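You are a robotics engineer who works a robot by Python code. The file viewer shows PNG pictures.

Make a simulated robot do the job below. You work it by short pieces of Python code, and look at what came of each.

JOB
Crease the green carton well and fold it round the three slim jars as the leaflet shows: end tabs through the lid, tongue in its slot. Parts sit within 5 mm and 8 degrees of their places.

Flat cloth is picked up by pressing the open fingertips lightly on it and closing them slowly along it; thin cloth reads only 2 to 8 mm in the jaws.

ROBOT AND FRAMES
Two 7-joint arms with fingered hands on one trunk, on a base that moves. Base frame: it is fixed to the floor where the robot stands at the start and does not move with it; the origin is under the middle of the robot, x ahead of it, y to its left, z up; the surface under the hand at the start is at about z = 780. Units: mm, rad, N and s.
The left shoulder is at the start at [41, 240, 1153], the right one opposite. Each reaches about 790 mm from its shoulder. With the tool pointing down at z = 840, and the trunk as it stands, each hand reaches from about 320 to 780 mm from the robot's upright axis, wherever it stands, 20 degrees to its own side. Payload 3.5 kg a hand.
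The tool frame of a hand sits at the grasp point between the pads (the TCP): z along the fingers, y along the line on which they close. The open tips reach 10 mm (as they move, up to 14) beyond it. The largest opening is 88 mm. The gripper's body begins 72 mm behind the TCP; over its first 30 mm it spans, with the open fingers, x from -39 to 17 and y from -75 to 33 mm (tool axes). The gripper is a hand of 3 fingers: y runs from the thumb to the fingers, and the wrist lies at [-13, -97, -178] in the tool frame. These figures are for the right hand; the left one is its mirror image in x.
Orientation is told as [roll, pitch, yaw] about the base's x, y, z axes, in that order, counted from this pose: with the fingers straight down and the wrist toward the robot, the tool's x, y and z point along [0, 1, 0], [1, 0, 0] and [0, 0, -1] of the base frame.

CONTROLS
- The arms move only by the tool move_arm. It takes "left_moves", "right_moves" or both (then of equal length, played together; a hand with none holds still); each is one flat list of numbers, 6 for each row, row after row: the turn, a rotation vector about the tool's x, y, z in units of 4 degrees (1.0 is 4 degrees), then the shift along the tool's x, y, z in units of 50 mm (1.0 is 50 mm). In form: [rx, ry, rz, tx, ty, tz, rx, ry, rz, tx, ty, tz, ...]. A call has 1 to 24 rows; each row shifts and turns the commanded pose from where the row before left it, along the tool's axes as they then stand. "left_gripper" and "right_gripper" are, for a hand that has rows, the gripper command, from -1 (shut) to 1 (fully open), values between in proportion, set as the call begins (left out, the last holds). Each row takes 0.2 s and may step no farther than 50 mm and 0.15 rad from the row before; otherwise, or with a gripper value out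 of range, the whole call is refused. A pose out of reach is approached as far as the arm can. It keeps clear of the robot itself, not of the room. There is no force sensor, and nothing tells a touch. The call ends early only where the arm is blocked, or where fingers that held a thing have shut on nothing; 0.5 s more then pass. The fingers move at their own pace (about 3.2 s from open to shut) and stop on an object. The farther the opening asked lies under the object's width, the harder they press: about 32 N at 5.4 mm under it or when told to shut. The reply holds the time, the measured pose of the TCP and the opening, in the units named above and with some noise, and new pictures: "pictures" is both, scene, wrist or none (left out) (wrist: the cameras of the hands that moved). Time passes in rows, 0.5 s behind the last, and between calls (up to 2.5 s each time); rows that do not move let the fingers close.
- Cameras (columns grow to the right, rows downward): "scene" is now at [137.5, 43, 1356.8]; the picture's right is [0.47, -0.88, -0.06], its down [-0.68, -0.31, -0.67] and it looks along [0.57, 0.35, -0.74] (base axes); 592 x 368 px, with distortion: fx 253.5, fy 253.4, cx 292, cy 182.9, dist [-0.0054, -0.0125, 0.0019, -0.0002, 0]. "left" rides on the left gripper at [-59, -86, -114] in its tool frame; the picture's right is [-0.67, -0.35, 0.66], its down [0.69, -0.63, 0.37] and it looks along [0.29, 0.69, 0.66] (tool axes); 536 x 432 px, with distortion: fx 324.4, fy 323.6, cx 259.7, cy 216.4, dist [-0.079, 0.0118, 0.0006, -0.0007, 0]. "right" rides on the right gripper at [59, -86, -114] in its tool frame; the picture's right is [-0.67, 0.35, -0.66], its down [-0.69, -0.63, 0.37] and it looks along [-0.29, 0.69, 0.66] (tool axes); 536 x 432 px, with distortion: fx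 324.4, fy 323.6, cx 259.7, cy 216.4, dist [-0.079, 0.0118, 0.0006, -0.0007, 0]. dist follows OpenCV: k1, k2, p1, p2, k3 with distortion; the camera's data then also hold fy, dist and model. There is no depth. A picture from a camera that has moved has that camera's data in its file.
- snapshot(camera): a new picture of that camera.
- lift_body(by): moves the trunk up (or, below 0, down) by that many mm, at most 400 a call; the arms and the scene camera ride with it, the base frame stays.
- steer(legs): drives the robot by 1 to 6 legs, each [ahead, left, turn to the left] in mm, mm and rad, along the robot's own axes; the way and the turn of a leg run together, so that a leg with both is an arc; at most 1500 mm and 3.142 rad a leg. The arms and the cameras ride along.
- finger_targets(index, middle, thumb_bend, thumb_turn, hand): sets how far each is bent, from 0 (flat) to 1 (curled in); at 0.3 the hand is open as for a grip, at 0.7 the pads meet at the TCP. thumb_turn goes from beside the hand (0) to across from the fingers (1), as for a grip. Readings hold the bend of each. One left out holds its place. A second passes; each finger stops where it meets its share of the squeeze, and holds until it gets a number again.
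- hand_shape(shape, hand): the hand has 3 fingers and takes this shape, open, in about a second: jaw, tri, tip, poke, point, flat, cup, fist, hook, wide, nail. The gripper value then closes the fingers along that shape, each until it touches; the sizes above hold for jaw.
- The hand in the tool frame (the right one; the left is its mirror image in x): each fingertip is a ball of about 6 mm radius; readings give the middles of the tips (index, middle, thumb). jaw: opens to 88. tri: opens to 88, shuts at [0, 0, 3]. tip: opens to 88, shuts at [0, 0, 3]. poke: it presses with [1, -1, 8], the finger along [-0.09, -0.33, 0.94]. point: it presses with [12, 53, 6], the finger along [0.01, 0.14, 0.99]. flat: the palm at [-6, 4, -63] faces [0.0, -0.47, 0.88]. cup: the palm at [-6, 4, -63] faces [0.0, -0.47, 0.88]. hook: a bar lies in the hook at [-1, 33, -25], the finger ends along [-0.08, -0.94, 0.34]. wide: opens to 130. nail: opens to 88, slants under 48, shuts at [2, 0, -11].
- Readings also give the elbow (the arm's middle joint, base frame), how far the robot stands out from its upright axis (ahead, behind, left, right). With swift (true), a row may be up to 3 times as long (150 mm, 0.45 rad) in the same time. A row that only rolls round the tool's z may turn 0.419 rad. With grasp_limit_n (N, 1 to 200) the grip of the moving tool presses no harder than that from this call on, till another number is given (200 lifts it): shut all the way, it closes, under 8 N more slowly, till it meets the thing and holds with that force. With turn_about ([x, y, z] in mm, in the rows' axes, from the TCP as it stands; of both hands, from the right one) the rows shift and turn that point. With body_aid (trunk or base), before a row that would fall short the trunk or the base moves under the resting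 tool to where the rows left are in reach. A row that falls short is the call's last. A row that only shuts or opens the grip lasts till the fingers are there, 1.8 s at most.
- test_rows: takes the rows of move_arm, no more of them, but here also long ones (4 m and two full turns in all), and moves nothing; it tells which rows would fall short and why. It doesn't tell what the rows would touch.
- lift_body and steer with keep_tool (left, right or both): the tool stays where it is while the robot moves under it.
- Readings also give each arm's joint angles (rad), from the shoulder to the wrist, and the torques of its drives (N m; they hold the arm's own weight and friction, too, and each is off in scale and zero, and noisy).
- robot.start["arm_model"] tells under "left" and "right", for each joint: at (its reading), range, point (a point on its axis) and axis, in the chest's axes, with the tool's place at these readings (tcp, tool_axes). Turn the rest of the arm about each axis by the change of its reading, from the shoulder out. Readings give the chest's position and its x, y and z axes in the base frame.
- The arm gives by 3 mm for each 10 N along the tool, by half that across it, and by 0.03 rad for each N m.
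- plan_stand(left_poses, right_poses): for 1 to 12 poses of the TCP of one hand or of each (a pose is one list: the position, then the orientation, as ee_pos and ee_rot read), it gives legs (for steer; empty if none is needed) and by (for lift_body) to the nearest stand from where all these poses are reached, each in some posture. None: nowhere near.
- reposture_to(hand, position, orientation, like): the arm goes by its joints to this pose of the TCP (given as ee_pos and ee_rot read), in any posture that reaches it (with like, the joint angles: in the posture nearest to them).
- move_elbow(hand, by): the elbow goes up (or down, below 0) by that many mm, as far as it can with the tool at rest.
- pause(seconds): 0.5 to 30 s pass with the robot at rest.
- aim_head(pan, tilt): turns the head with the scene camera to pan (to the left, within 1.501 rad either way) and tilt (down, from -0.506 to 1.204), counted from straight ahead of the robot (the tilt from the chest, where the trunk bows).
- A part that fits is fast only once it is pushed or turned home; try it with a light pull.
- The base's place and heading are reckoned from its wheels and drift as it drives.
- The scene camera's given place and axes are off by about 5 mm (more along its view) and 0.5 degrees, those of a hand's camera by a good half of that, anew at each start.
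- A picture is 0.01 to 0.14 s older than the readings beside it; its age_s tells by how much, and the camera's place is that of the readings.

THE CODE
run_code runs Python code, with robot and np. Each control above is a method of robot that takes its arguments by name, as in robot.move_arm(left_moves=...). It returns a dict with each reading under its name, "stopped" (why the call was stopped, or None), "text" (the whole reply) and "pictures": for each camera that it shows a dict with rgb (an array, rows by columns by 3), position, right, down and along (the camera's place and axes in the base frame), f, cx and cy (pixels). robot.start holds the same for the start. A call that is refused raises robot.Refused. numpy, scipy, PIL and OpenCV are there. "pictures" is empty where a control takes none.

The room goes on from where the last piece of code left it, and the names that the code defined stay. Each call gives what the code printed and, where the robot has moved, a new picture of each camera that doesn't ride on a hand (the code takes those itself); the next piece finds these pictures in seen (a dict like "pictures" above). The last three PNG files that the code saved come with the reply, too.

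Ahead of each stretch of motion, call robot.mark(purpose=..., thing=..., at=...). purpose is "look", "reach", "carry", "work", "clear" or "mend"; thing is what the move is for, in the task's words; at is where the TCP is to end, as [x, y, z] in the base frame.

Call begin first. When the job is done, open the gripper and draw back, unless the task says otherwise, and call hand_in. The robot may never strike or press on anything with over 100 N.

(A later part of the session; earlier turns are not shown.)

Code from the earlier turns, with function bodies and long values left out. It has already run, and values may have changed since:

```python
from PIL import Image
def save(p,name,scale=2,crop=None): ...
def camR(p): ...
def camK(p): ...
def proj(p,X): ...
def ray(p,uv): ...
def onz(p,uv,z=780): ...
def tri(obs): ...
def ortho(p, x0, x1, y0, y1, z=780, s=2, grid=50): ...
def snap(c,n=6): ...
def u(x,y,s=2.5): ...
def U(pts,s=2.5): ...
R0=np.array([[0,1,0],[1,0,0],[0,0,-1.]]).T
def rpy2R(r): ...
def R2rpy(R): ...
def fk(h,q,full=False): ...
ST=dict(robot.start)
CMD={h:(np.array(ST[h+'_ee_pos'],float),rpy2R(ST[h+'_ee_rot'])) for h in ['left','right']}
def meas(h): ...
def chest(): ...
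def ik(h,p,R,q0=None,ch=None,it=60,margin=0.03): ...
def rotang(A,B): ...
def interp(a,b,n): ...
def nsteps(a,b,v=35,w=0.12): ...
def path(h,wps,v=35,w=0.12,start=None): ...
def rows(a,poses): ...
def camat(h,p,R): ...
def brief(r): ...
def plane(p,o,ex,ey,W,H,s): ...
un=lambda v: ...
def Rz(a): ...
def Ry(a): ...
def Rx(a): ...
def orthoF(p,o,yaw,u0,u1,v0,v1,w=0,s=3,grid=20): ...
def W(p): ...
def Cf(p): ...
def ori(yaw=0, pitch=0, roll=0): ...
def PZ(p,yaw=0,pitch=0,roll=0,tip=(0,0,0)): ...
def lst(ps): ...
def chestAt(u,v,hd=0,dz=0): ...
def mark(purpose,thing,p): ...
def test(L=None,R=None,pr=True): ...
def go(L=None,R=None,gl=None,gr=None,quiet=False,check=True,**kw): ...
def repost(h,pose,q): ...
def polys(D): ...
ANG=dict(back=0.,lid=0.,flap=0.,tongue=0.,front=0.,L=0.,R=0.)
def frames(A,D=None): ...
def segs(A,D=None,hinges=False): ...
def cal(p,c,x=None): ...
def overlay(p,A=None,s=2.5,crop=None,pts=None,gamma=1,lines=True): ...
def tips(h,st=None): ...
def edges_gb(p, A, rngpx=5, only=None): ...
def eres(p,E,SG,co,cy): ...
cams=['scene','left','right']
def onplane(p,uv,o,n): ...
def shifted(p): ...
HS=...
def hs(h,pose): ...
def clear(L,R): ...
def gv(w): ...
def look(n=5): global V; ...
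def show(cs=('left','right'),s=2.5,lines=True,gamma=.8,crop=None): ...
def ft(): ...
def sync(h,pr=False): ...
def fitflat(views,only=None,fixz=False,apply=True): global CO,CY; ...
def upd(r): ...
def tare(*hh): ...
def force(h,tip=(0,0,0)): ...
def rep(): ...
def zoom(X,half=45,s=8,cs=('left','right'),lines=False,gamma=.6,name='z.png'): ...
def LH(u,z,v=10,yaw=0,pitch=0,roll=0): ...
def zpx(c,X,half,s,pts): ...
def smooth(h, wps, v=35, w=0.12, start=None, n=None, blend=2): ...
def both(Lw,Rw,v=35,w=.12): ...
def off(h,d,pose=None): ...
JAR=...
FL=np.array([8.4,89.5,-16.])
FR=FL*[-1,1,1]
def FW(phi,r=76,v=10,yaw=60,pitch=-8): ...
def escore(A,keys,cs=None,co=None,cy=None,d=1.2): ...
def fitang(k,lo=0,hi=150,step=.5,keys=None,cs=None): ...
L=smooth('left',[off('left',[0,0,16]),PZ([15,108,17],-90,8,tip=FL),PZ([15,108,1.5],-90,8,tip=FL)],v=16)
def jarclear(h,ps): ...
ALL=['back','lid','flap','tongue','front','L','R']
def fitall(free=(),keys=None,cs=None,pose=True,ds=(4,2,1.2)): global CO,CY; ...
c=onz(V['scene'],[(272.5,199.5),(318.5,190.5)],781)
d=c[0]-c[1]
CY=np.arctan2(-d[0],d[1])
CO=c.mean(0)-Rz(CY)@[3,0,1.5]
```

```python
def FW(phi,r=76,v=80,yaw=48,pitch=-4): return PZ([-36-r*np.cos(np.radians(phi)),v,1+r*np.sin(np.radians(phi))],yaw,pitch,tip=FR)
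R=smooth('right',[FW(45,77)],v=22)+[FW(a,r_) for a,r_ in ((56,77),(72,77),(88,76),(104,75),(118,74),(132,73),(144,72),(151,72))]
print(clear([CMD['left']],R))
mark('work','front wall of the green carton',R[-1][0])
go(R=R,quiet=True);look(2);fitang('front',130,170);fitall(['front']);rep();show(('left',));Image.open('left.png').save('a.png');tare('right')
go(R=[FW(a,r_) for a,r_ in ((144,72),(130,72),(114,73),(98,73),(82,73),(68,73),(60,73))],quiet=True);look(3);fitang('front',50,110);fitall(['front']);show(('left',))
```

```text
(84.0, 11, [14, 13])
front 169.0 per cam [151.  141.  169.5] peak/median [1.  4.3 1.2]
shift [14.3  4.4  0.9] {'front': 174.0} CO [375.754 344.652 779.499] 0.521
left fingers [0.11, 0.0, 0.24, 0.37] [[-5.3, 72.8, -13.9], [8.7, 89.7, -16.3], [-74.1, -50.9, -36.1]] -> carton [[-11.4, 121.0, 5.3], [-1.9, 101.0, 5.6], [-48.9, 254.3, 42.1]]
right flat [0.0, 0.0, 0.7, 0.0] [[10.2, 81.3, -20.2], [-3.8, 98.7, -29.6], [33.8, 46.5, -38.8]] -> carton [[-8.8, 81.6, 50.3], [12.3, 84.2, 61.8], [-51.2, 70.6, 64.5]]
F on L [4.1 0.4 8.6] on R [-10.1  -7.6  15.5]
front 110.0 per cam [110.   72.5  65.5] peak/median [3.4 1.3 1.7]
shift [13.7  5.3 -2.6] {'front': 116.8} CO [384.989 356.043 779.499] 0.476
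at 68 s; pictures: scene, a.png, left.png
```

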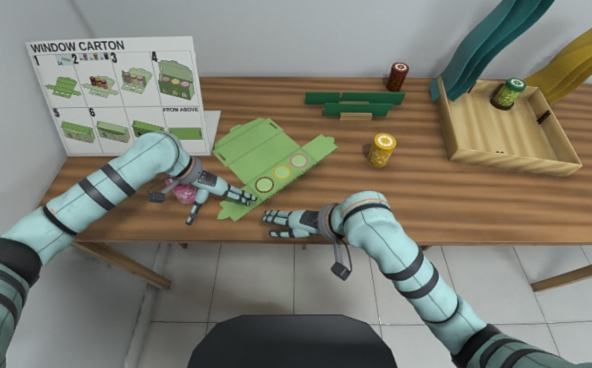

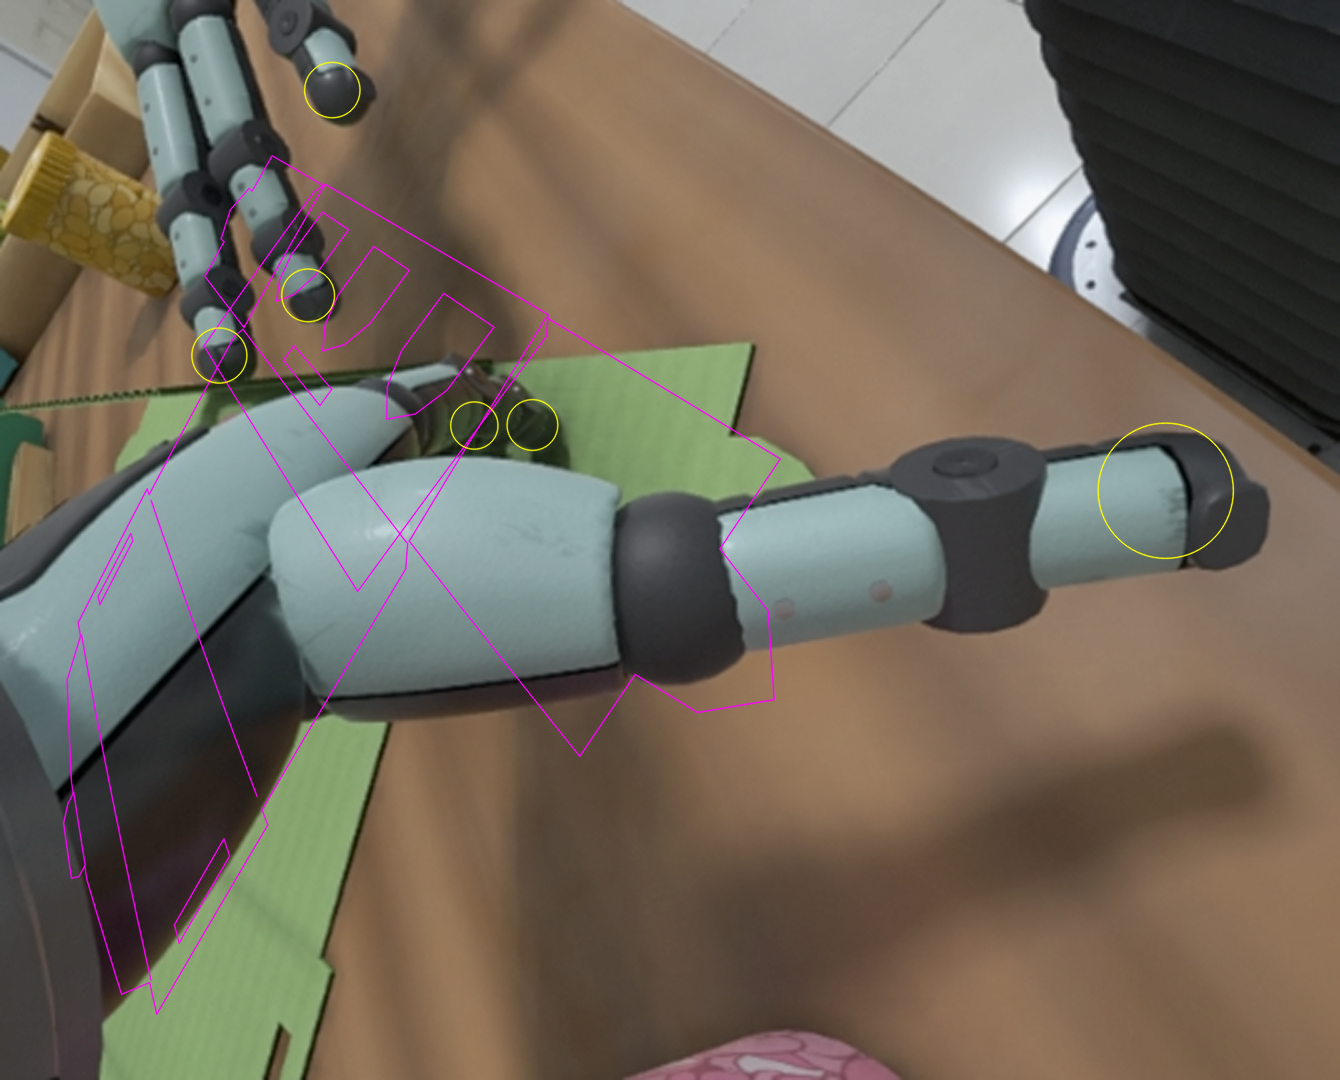

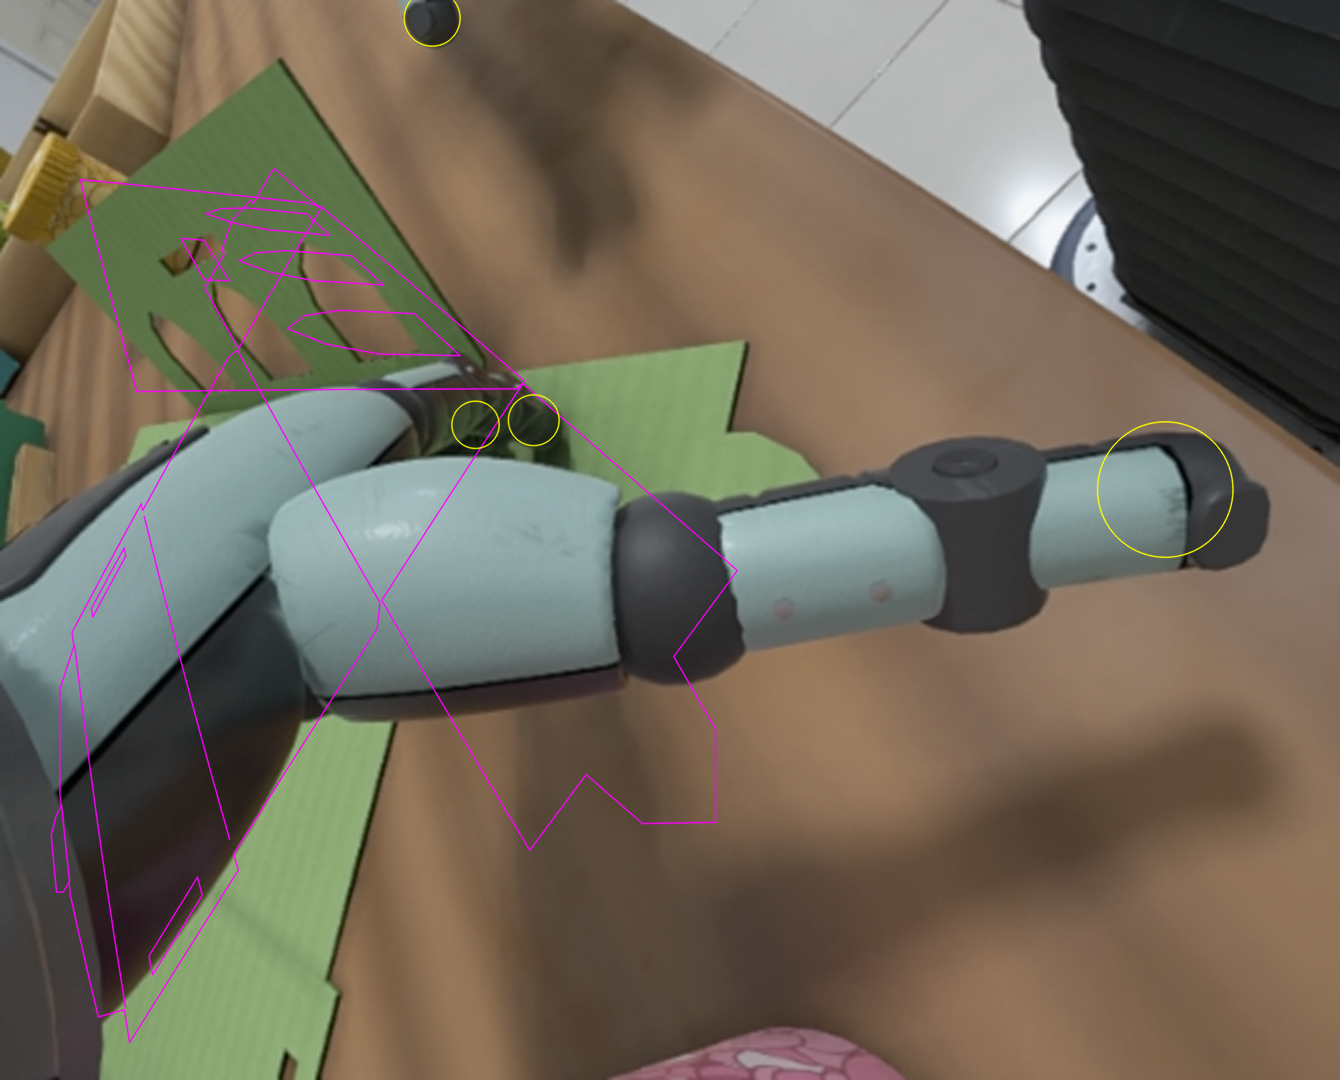

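```python
c=onz(V['scene'],[(264,185),(298.5,160.5)],781);d=c[0]-c[1];CY=np.arctan2(-d[0],d[1]);CO=c.mean(0)-Rz(CY)@[3,0,1.5]
fitflat([V['scene'],V['left']],only=['back','lid','flap','L','R'],fixz=True)
fitang('front',40,120);fitall(['front'],ds=(2,1.2))
cp=Cf(V['left']['position']);print('cam',cp,'edge-on angle',np.degrees(np.arctan2(cp[2]-1,-(cp[0]+35.8))))
print('leaflet corner before/after',onz(V['scene'],U([(549,386),(187,394)]),781))
show(cams);rep()
```

```text
fit n [141, 45] rms 0.56 shift [ 1.6 -0.  -0. ] deg -0.5 [424.594 388.412 779.499]
front 63.5 per cam [62.5 63.  64. ] peak/median [2.4 4.8 2.6]
shift [ 0.3  0.3 -0.1] {'front': 63.0} CO [424.498 388.854 779.499] 0.997
cam [ 38.816 276.144 122.155] edge-on angle 121.62774074284775
leaflet corner before/after [[437.548 583.408 781.   ]
 [311.579 986.084 781.   ]]
left fingers [0.11, 0.0, 0.24, 0.37] [[-6.0, 73.4, -14.2], [8.7, 89.7, -16.3], [-74.1, -50.9, -36.1]] -> carton [[-18.8, 129.8, 5.4], [-18.7, 107.8, 5.5], [10.2, 265.5, 41.7]]
right flat [0.0, 0.02, 0.7, 0.0] [[10.2, 81.3, -20.2], [-9.2, 84.6, -10.6], [33.8, 46.5, -38.8]] -> carton [[-105.9, 137.6, 65.9], [-95.3, 120.9, 56.5], [-147.9, 147.0, 82.0]]
F on L [ 2.4 -1.6  9.1] on R [  7.   -1.7 -11. ]
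at 68 s; pictures: scene.png, left.png, right.png
```

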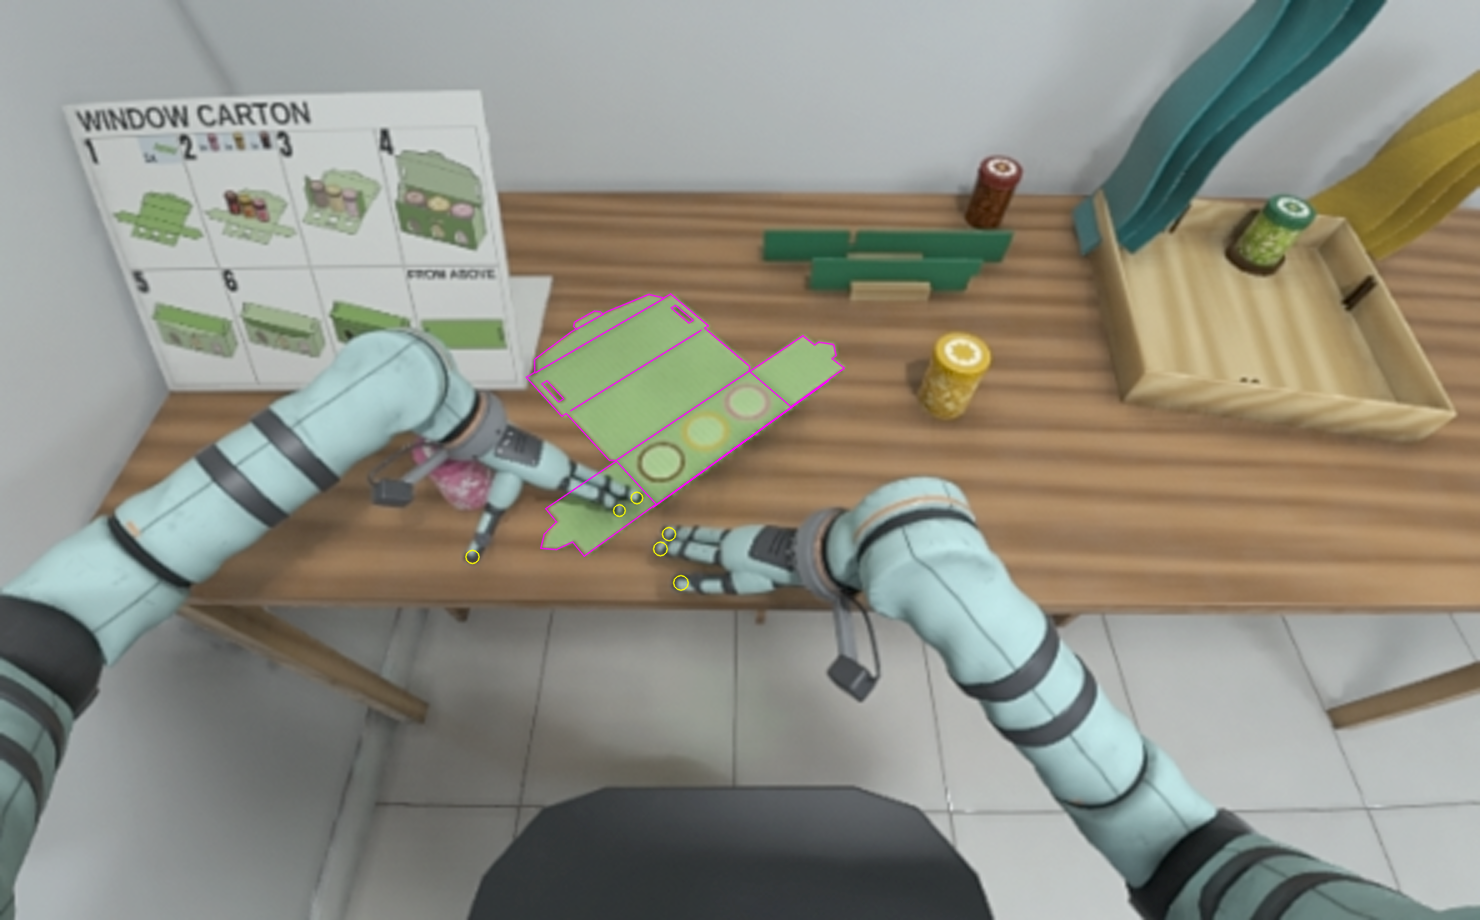

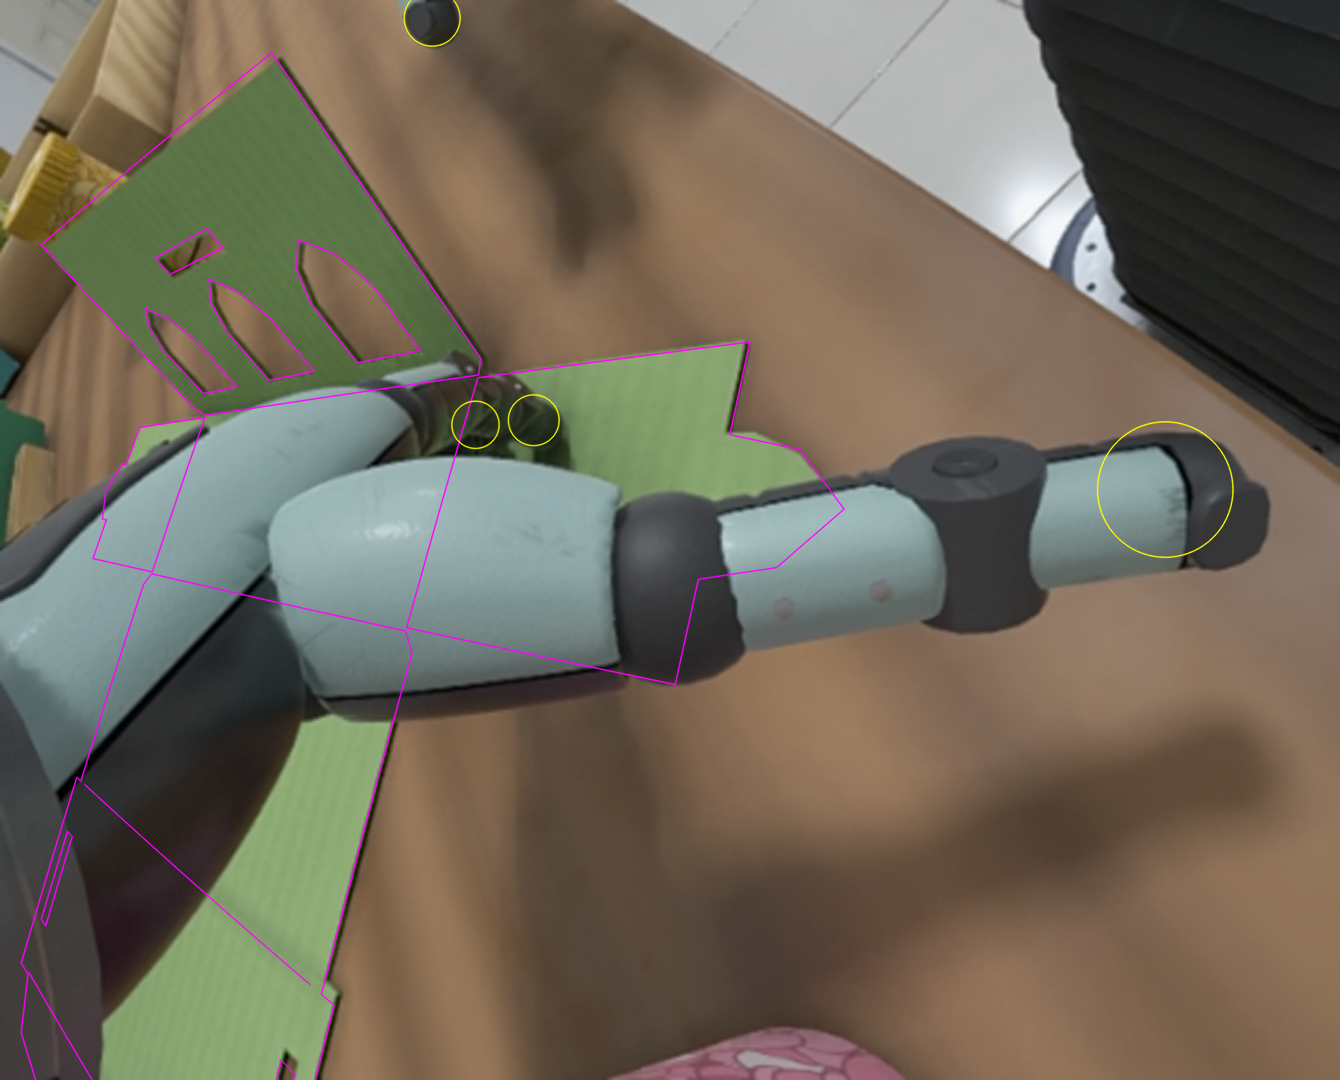

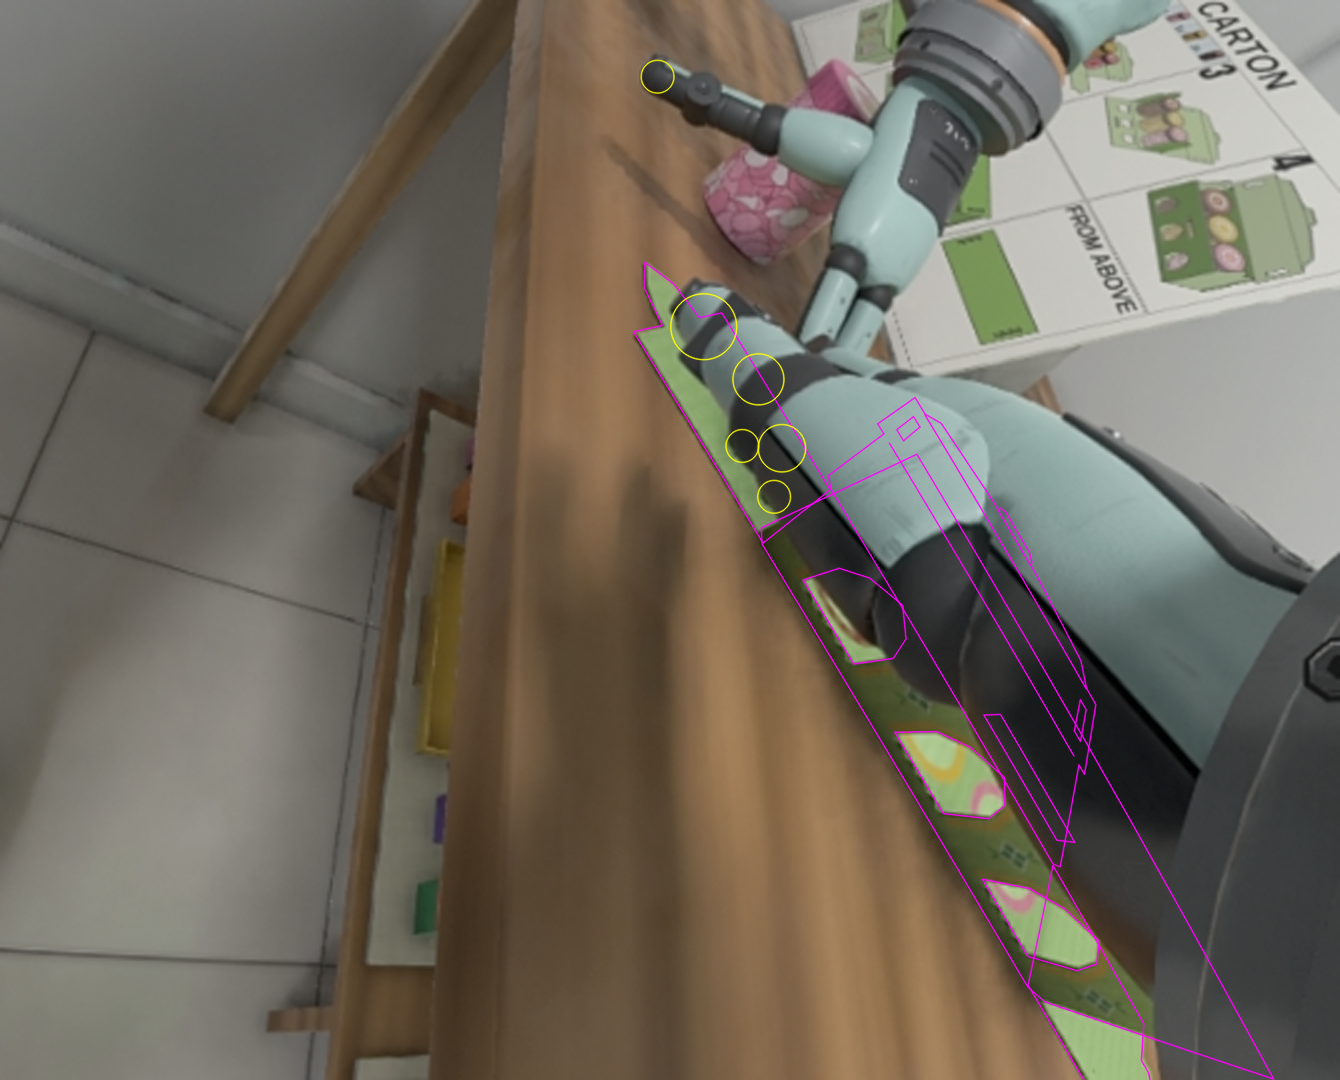

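```python
TY=0.271
LEAF0=onz(V['scene'],U([(549,386)]),781)[0];print('leaflet shift',(onz(V['scene'],U([(527,387)]),781)[0]-LEAF0)@Rz(TY))
def TP(pw,yaw=0,pitch=0,roll=0,tip=(0,0,0)): # world point, table-square orientation
    R=Rz(TY+np.radians(yaw))@Ry(np.radians(pitch))@Rx(np.radians(roll))@R0;return (np.array(pw,float)-R@np.array(tip,float),R)
piv=W([-18.7,119,0]);g0=W([8,-150,0]);up=np.array([0,0,1.])
R=smooth('right',[TP(W([-112,80,105]),62,0,tip=FR),TP(W([-50,-130,105]),60,8,tip=FR),TP(g0+35*up,60,8,tip=FR),TP(g0+14*up,60,8,tip=FR)],v=35)+[TP(g0+z*up,60,8,tip=FR) for z in (7,1)]
print(jarclear('right',R),clear([CMD['left']],R))
mark('mend','green carton',R[-1][0])
go(L=[CMD['left']]*(len(R)-1)+[off('left',[0,0,2.5])],R=R,quiet=True);ft()
dA=TY-CY;fr=np.cumsum([.5,1,1,1,1,1,1,1,1,1,1,.5])/11;sh=Rz(TY)@np.array([-10,-8,0.])
R=[TP(piv+Rz(dA*f)@(g0-piv)+up+sh*f,60+10*f,8,tip=FR) for f in fr];L=[(CMD['left'][0]+sh*f,CMD['left'][1]) for f in fr]
print(jarclear('right',R),min(np.linalg.norm((piv+Rz(dA*f)@(W([0,-203,0])-piv)+sh*f-JAR['yellow'])[:2]) for f in fr)-27)
mark('mend','green carton',R[-1][0])
go(L,R,quiet=True)
CO=piv+Rz(dA)@(CO-piv)+sh;CY=TY;look();fitflat([V[c] for c in cams],only=['back','lid','flap','L','R'],fixz=True);fitang('front',40,90);ft();show(('scene','right'))
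```

```text
leaflet shift [-1.679 25.292  0.   ]
{'yellow': 15, 'pink': 241, 'red': 313} (143.1, 0, [11, 14])
left fingers [0.11, 0.0, 0.24, 0.37] [[-7.3, 71.1, -13.9], [8.7, 89.7, -16.3], [-74.1, -50.9, -36.1]] -> carton [[-19.8, 132.6, 7.0], [-20.3, 107.9, 7.0], [8.8, 265.3, 44.4]]
right flat [0.0, 0.0, 0.7, 0.0] [[10.2, 81.3, -20.2], [-8.7, 89.7, -17.1], [33.8, 46.5, -38.8]] -> carton [[-5.6, -134.5, 10.1], [8.0, -149.9, 6.1], [-43.7, -122.3, 32.8]]
{'yellow': 1, 'pink': 374, 'red': 315} 20.680987211435216
fit n [15, 5, 2] rms 1.67 shift [-6.6 -3.4  0. ] deg -0.11 [351.399 312.677 779.499]
front 90.0 per cam [90.  88.5 83.5] peak/median [435.5 918.6  15.4]
left fingers [0.11, 0.0, 0.24, 0.37] [[-6.8, 72.4, -12.7], [8.7, 89.7, -16.3], [-74.1, -50.9, -36.1]] -> carton [[-21.6, 132.1, 5.7], [-6.1, 114.5, 7.2], [-88.7, 251.7, 44.2]]
right flat [0.0, 0.0, 0.7, 0.0] [[9.9, 81.1, -20.5], [-9.4, 90.3, -17.2], [33.8, 46.5, -38.8]] -> carton [[-5.8, -146.8, 9.7], [15.3, -145.3, 5.3], [-39.3, -168.6, 32.3]]
at 74 s; pictures: scene, scene.png, right.png
```

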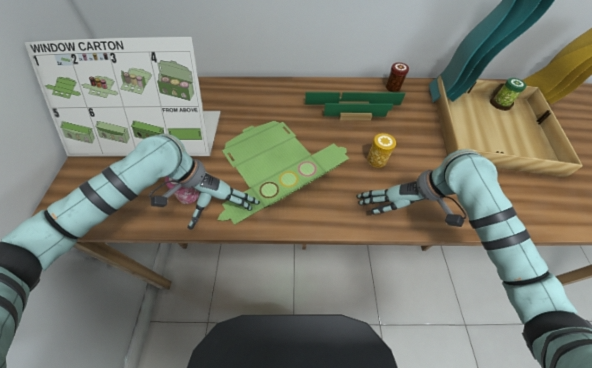

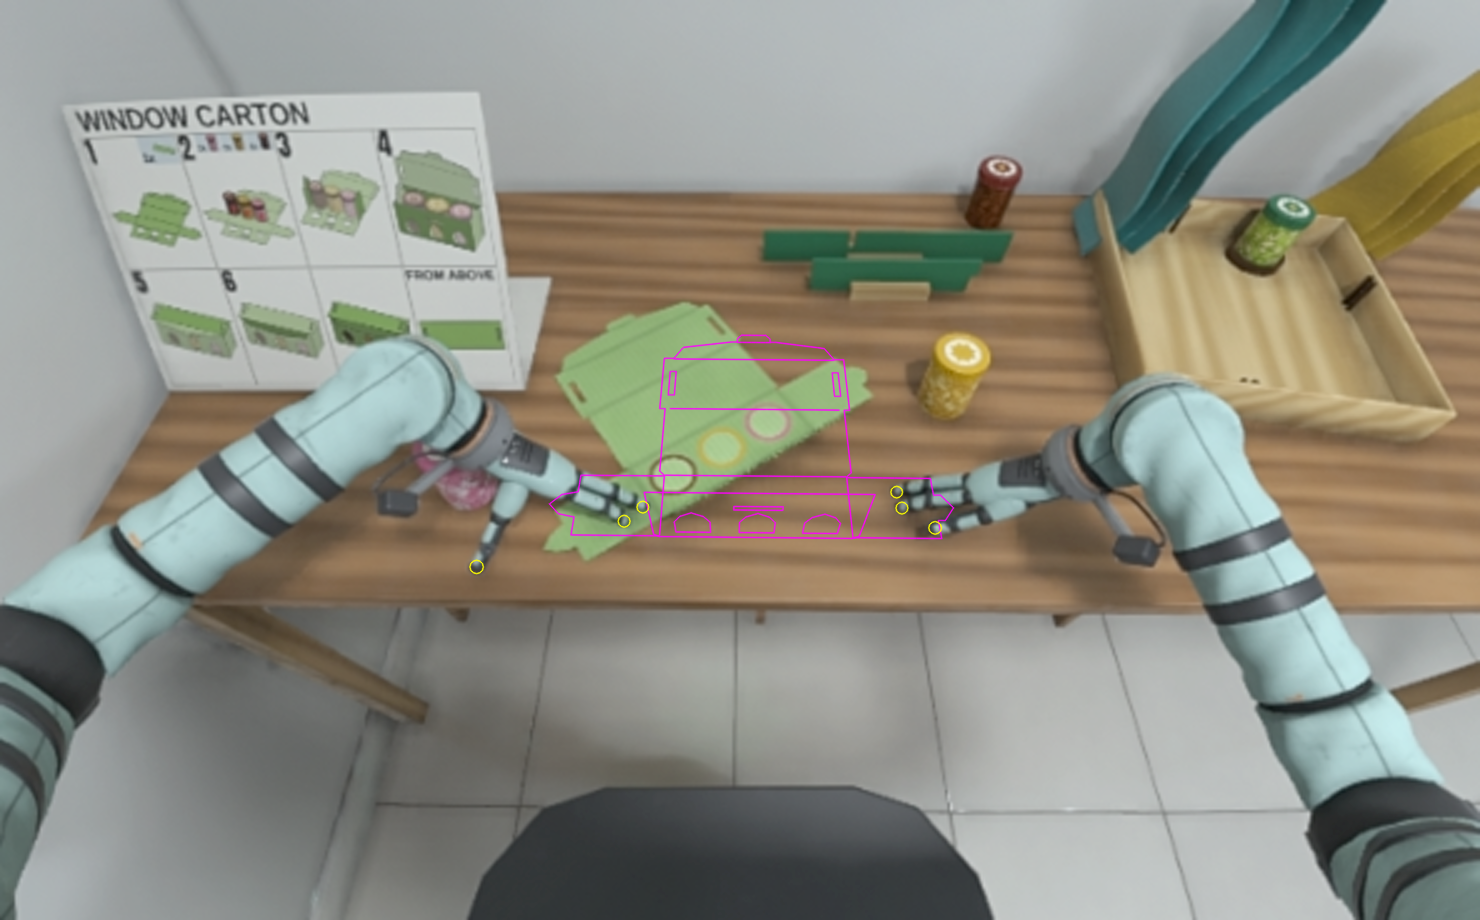

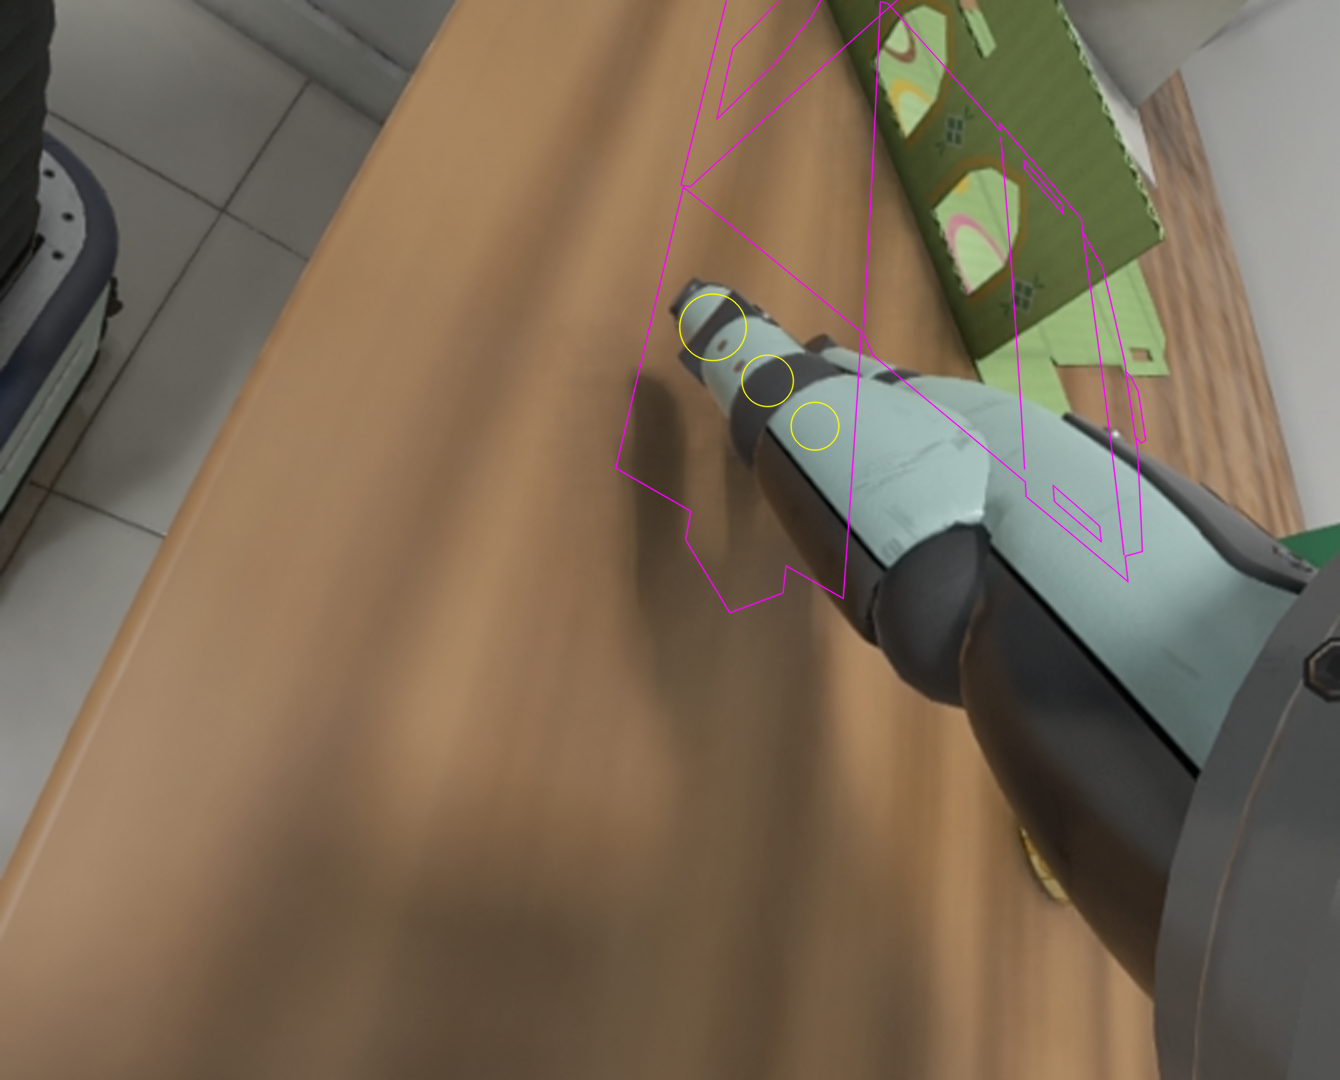

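```python
def rings(a,b):
    global CO,CY
    c=onz(V['scene'],[a,b],781);d=c[0]-c[1];CY=np.arctan2(-d[0],d[1]);CO=c.mean(0)-Rz(CY)@[3,0,1.5]
rings((268,189),(307,169))
fitflat([V['scene'],V['left']],only=['back','lid','flap','L','R'],fixz=True)
fitang('front',40,90);fitall(['front'],ds=(2,1.2));print(np.degrees(CY-TY));ft()
print([Cf(JAR[k]) for k in JAR],[(proj(V['scene'],JAR[k])*2.5).round() for k in JAR])
def FW(phi,r=76,v=70,yaw=36,pitch=-4): return PZ([-36-r*np.cos(np.radians(phi)),v,1+r*np.sin(np.radians(phi))],yaw,pitch,tip=FR)
R=smooth('right',[off('right',[0,0,30]),PZ([-110,50,58],36,-4,tip=FR),FW(50,77)],v=35)+[FW(a,r_) for a,r_ in ((60,77),(76,77),(92,76),(105,76),(111,76))]
print(clear([CMD['left']],R),jarclear('right',R),test(R=R))
show(('left',))
```

```text
fit n [140, 58] rms 0.62 shift [ 0.5  0.1 -0. ] deg 2.06 [408.133 365.182 779.498]
front 61.5 per cam [63.  62.5 60. ] peak/median [2.3 4.9 3.2]
shift [0.5 0.3 0. ] {'front': 60.9} CO [408.196 365.755 779.498] 0.873
34.51526820126463
left fingers [0.11, 0.0, 0.24, 0.37] [[-6.8, 72.4, -12.7], [8.7, 89.7, -16.3], [-74.1, -50.9, -36.1]] -> carton [[-19.9, 130.4, 5.7], [-17.1, 107.1, 7.2], [-7.2, 267.0, 44.2]]
right flat [0.0, 0.0, 0.7, 0.0] [[9.9, 81.1, -20.5], [-9.4, 90.3, -17.2], [33.8, 46.5, -38.8]] -> carton [[-165.3, -108.1, 9.7], [-147.1, -118.8, 5.3], [-205.2, -106.9, 32.3]]
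[array([ -84.576, -244.854,   85.162]), array([106.701, 241.454,  81.923]), array([ 125.211, -531.245,   81.649])] [array([[962., 350.]]), array([[442., 442.]]), array([[1000.,  166.]])]
every row is in reach
right fingertips at the last pose, as now bent (base frame): [[329.0, 397.0, 856.0], [350.0, 405.0, 853.0], [303.0, 364.0, 872.0]]
(103.8, 12, [14, 13]) {'yellow': 102, 'pink': 212, 'red': 442} True
at 74 s; pictures: scene, left.png
```

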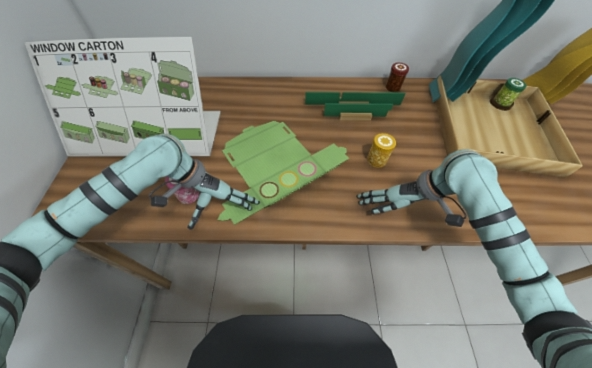

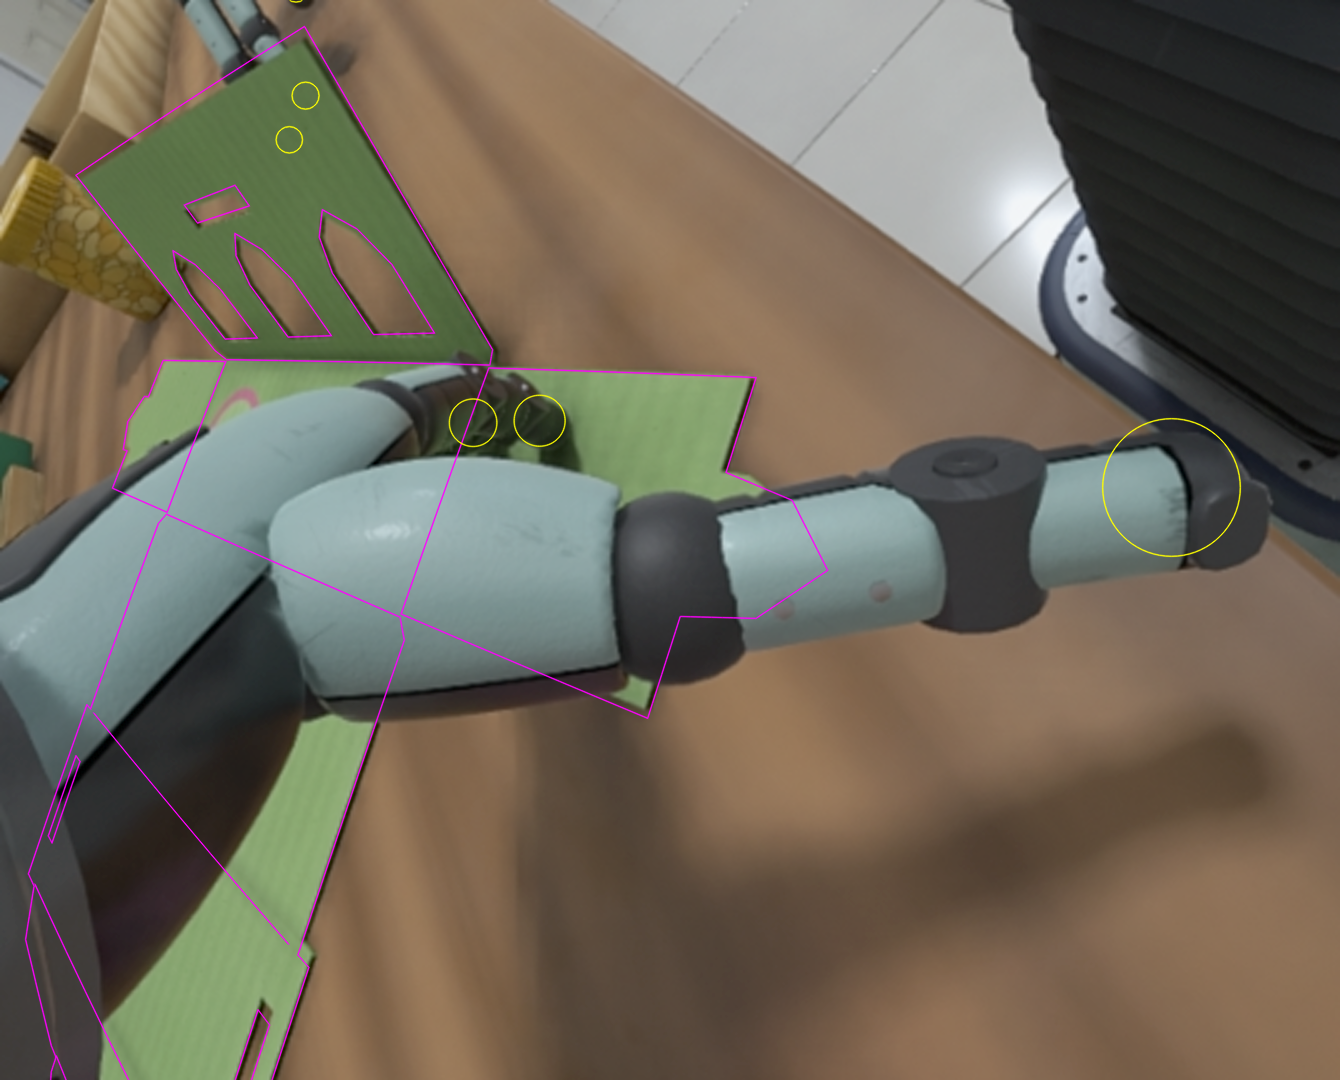

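```python
mark('work','front wall of the green carton',R[-1][0])
go(L=[off('left',[0,0,-2.5])],R=R,quiet=True);look(2);fitang('front',100,125);fitall(['front'],ds=(2,1.2));ft();T1=np.array(ST['right_joint torques'])
upd(robot.pause(seconds=10));T2=np.array(ST['right_joint torques']);look(2);fitall(['front'],ds=(2,1.2));ft();show(('left',));Image.open('left.png').save('a.png')
go(R=[FW(a,76) for a in (105,92,78,66,58)],quiet=True);look(3);fitang('front',50,110);fitall(['front'],ds=(2,1.2));show(('left',));ft()
print(T1,T2,ST['right_joint torques'])
```

```text
front 116.0 per cam [117. 116. 122.] peak/median [1.5 2.2 1.1]
shift [-1.  -1.6 -0.1] {'front': 116.8} CO [408.805 363.992 779.498] 0.871
left fingers [0.11, 0.0, 0.24, 0.37] [[-6.6, 72.6, -15.1], [8.7, 89.7, -16.3], [-74.1, -50.9, -36.1]] -> carton [[-19.0, 132.4, 8.0], [-16.1, 109.6, 7.1], [-6.5, 269.7, 43.5]]
right flat [0.0, 0.01, 0.7, 0.0] [[9.9, 81.1, -20.5], [-7.7, 87.9, -15.9], [33.8, 46.5, -38.8]] -> carton [[-25.7, 82.4, 76.5], [-9.5, 72.4, 72.5], [-68.7, 80.5, 92.3]]
shift [-0.4 -0.3  0. ] {'front': 117.8} CO [408.793 363.48  779.498] 0.871
left fingers [0.11, 0.0, 0.24, 0.37] [[-6.6, 72.6, -15.1], [8.7, 89.7, -16.3], [-74.1, -50.9, -36.1]] -> carton [[-18.5, 132.9, 7.8], [-15.6, 110.2, 6.9], [-6.0, 270.2, 43.3]]
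right flat [0.0, 0.0, 0.7, 0.0] [[9.9, 81.1, -20.5], [-8.8, 89.5, -17.1], [33.8, 46.5, -38.8]] -> carton [[-25.1, 82.6, 76.5], [-7.2, 72.6, 73.8], [-68.2, 80.9, 92.3]]
front 67.5 per cam [68.5 67.5 67.5] peak/median [1.7 4.4 2.1]
shift [ 0.7  1.3 -0. ] {'front': 67.5} CO [408.277 364.855 779.498] 0.871
left fingers [0.11, 0.0, 0.24, 0.37] [[-6.6, 72.6, -15.1], [8.7, 89.7, -16.3], [-74.1, -50.9, -36.1]] -> carton [[-19.6, 131.7, 7.7], [-16.7, 108.9, 6.8], [-7.2, 268.9, 43.2]]
right flat [0.0, 0.0, 0.7, 0.0] [[9.9, 81.1, -20.5], [-8.2, 88.4, -16.2], [33.8, 46.5, -38.8]] -> carton [[-94.6, 78.2, 69.3], [-77.9, 68.0, 65.6], [-137.7, 76.5, 85.1]]
[ 7.6   0.48  2.95  4.76  0.2   0.56 -0.03] [ 7.88  0.76  2.96  4.39  0.21  0.39 -0.01] [6.31, 2.2, 2.55, 4.1, 0.37, 0.26, 0.0]
at 88 s; pictures: scene, a.png, left.png
```

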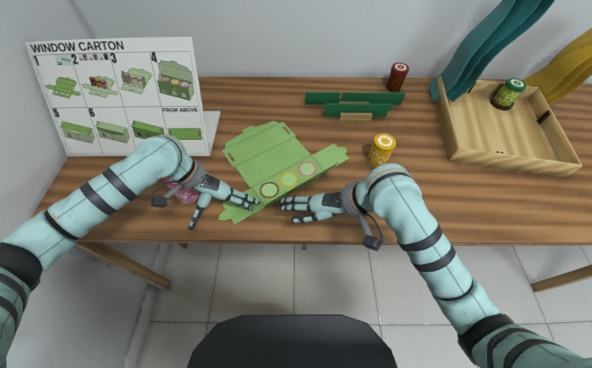

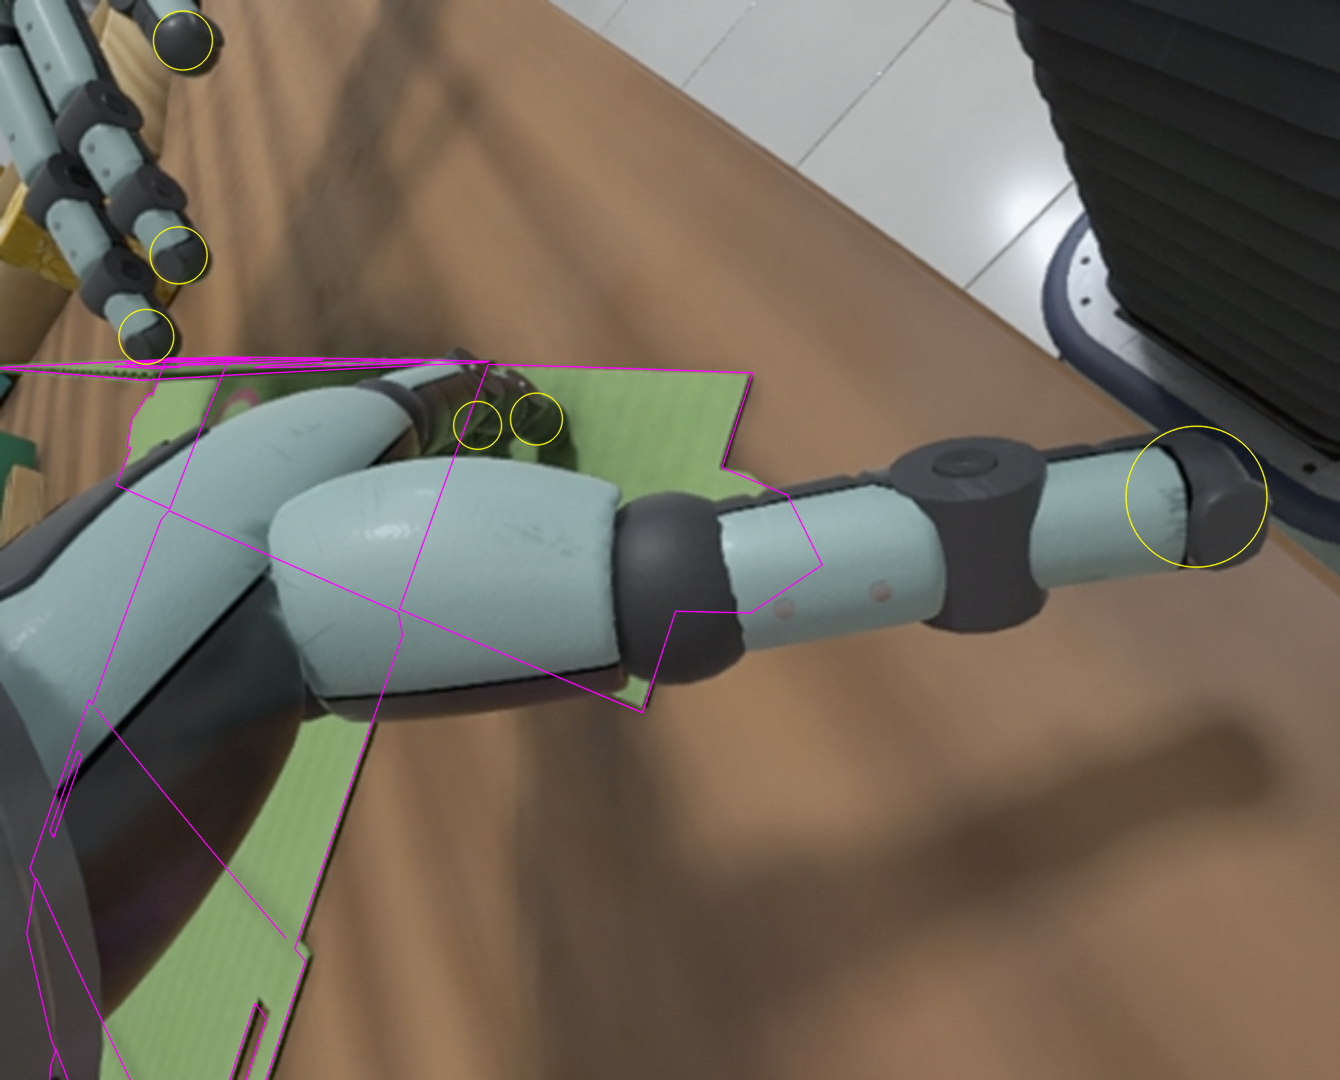

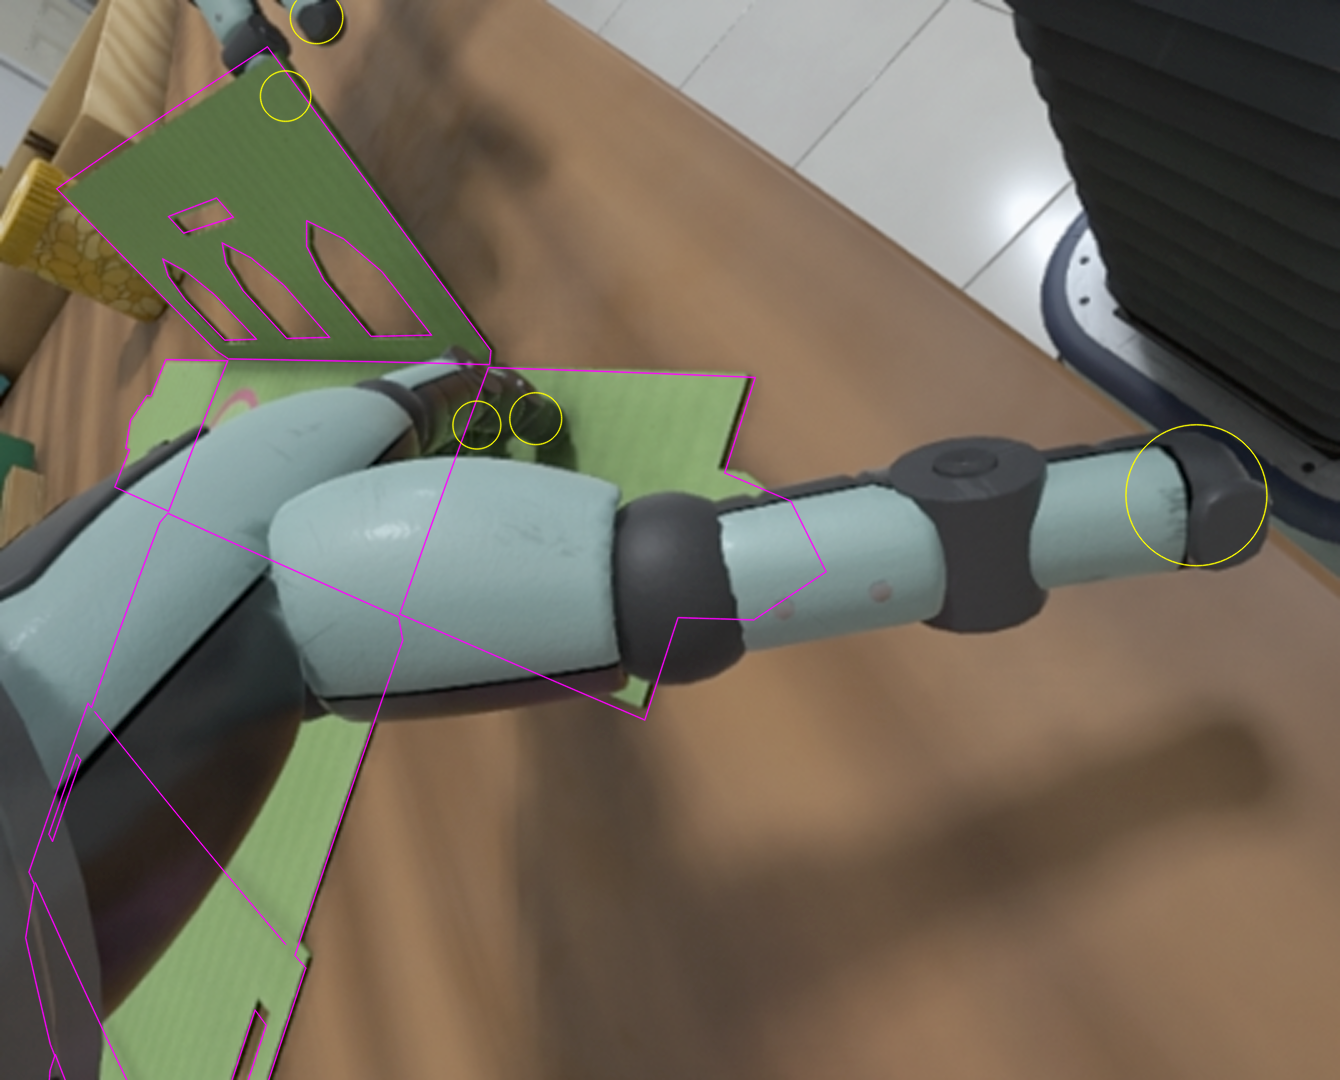

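```python
go(R=[FW(a,76) for a in (66,82,98,108,111.5,111.5,111.5,105,92,78,66,58)],quiet=True);look(3);fitang('front',50,110,.25);ft()
```

```text
front 67.25 per cam [67.75 67.25 66.75] peak/median [1.8 4.7 2.7]
left fingers [0.11, 0.0, 0.24, 0.37] [[-8.4, 72.2, -13.9], [8.7, 89.7, -16.3], [-74.1, -50.9, -36.1]] -> carton [[-20.6, 133.1, 6.4], [-16.5, 108.8, 6.7], [-7.0, 268.8, 43.1]]
right flat [0.0, 0.01, 0.7, 0.0] [[9.9, 81.1, -20.5], [-8.5, 88.7, -17.2], [33.8, 46.5, -38.8]] -> carton [[-93.7, 81.7, 69.0], [-76.5, 71.4, 66.2], [-136.7, 80.0, 84.8]]
at 91 s; pictures: scene
```

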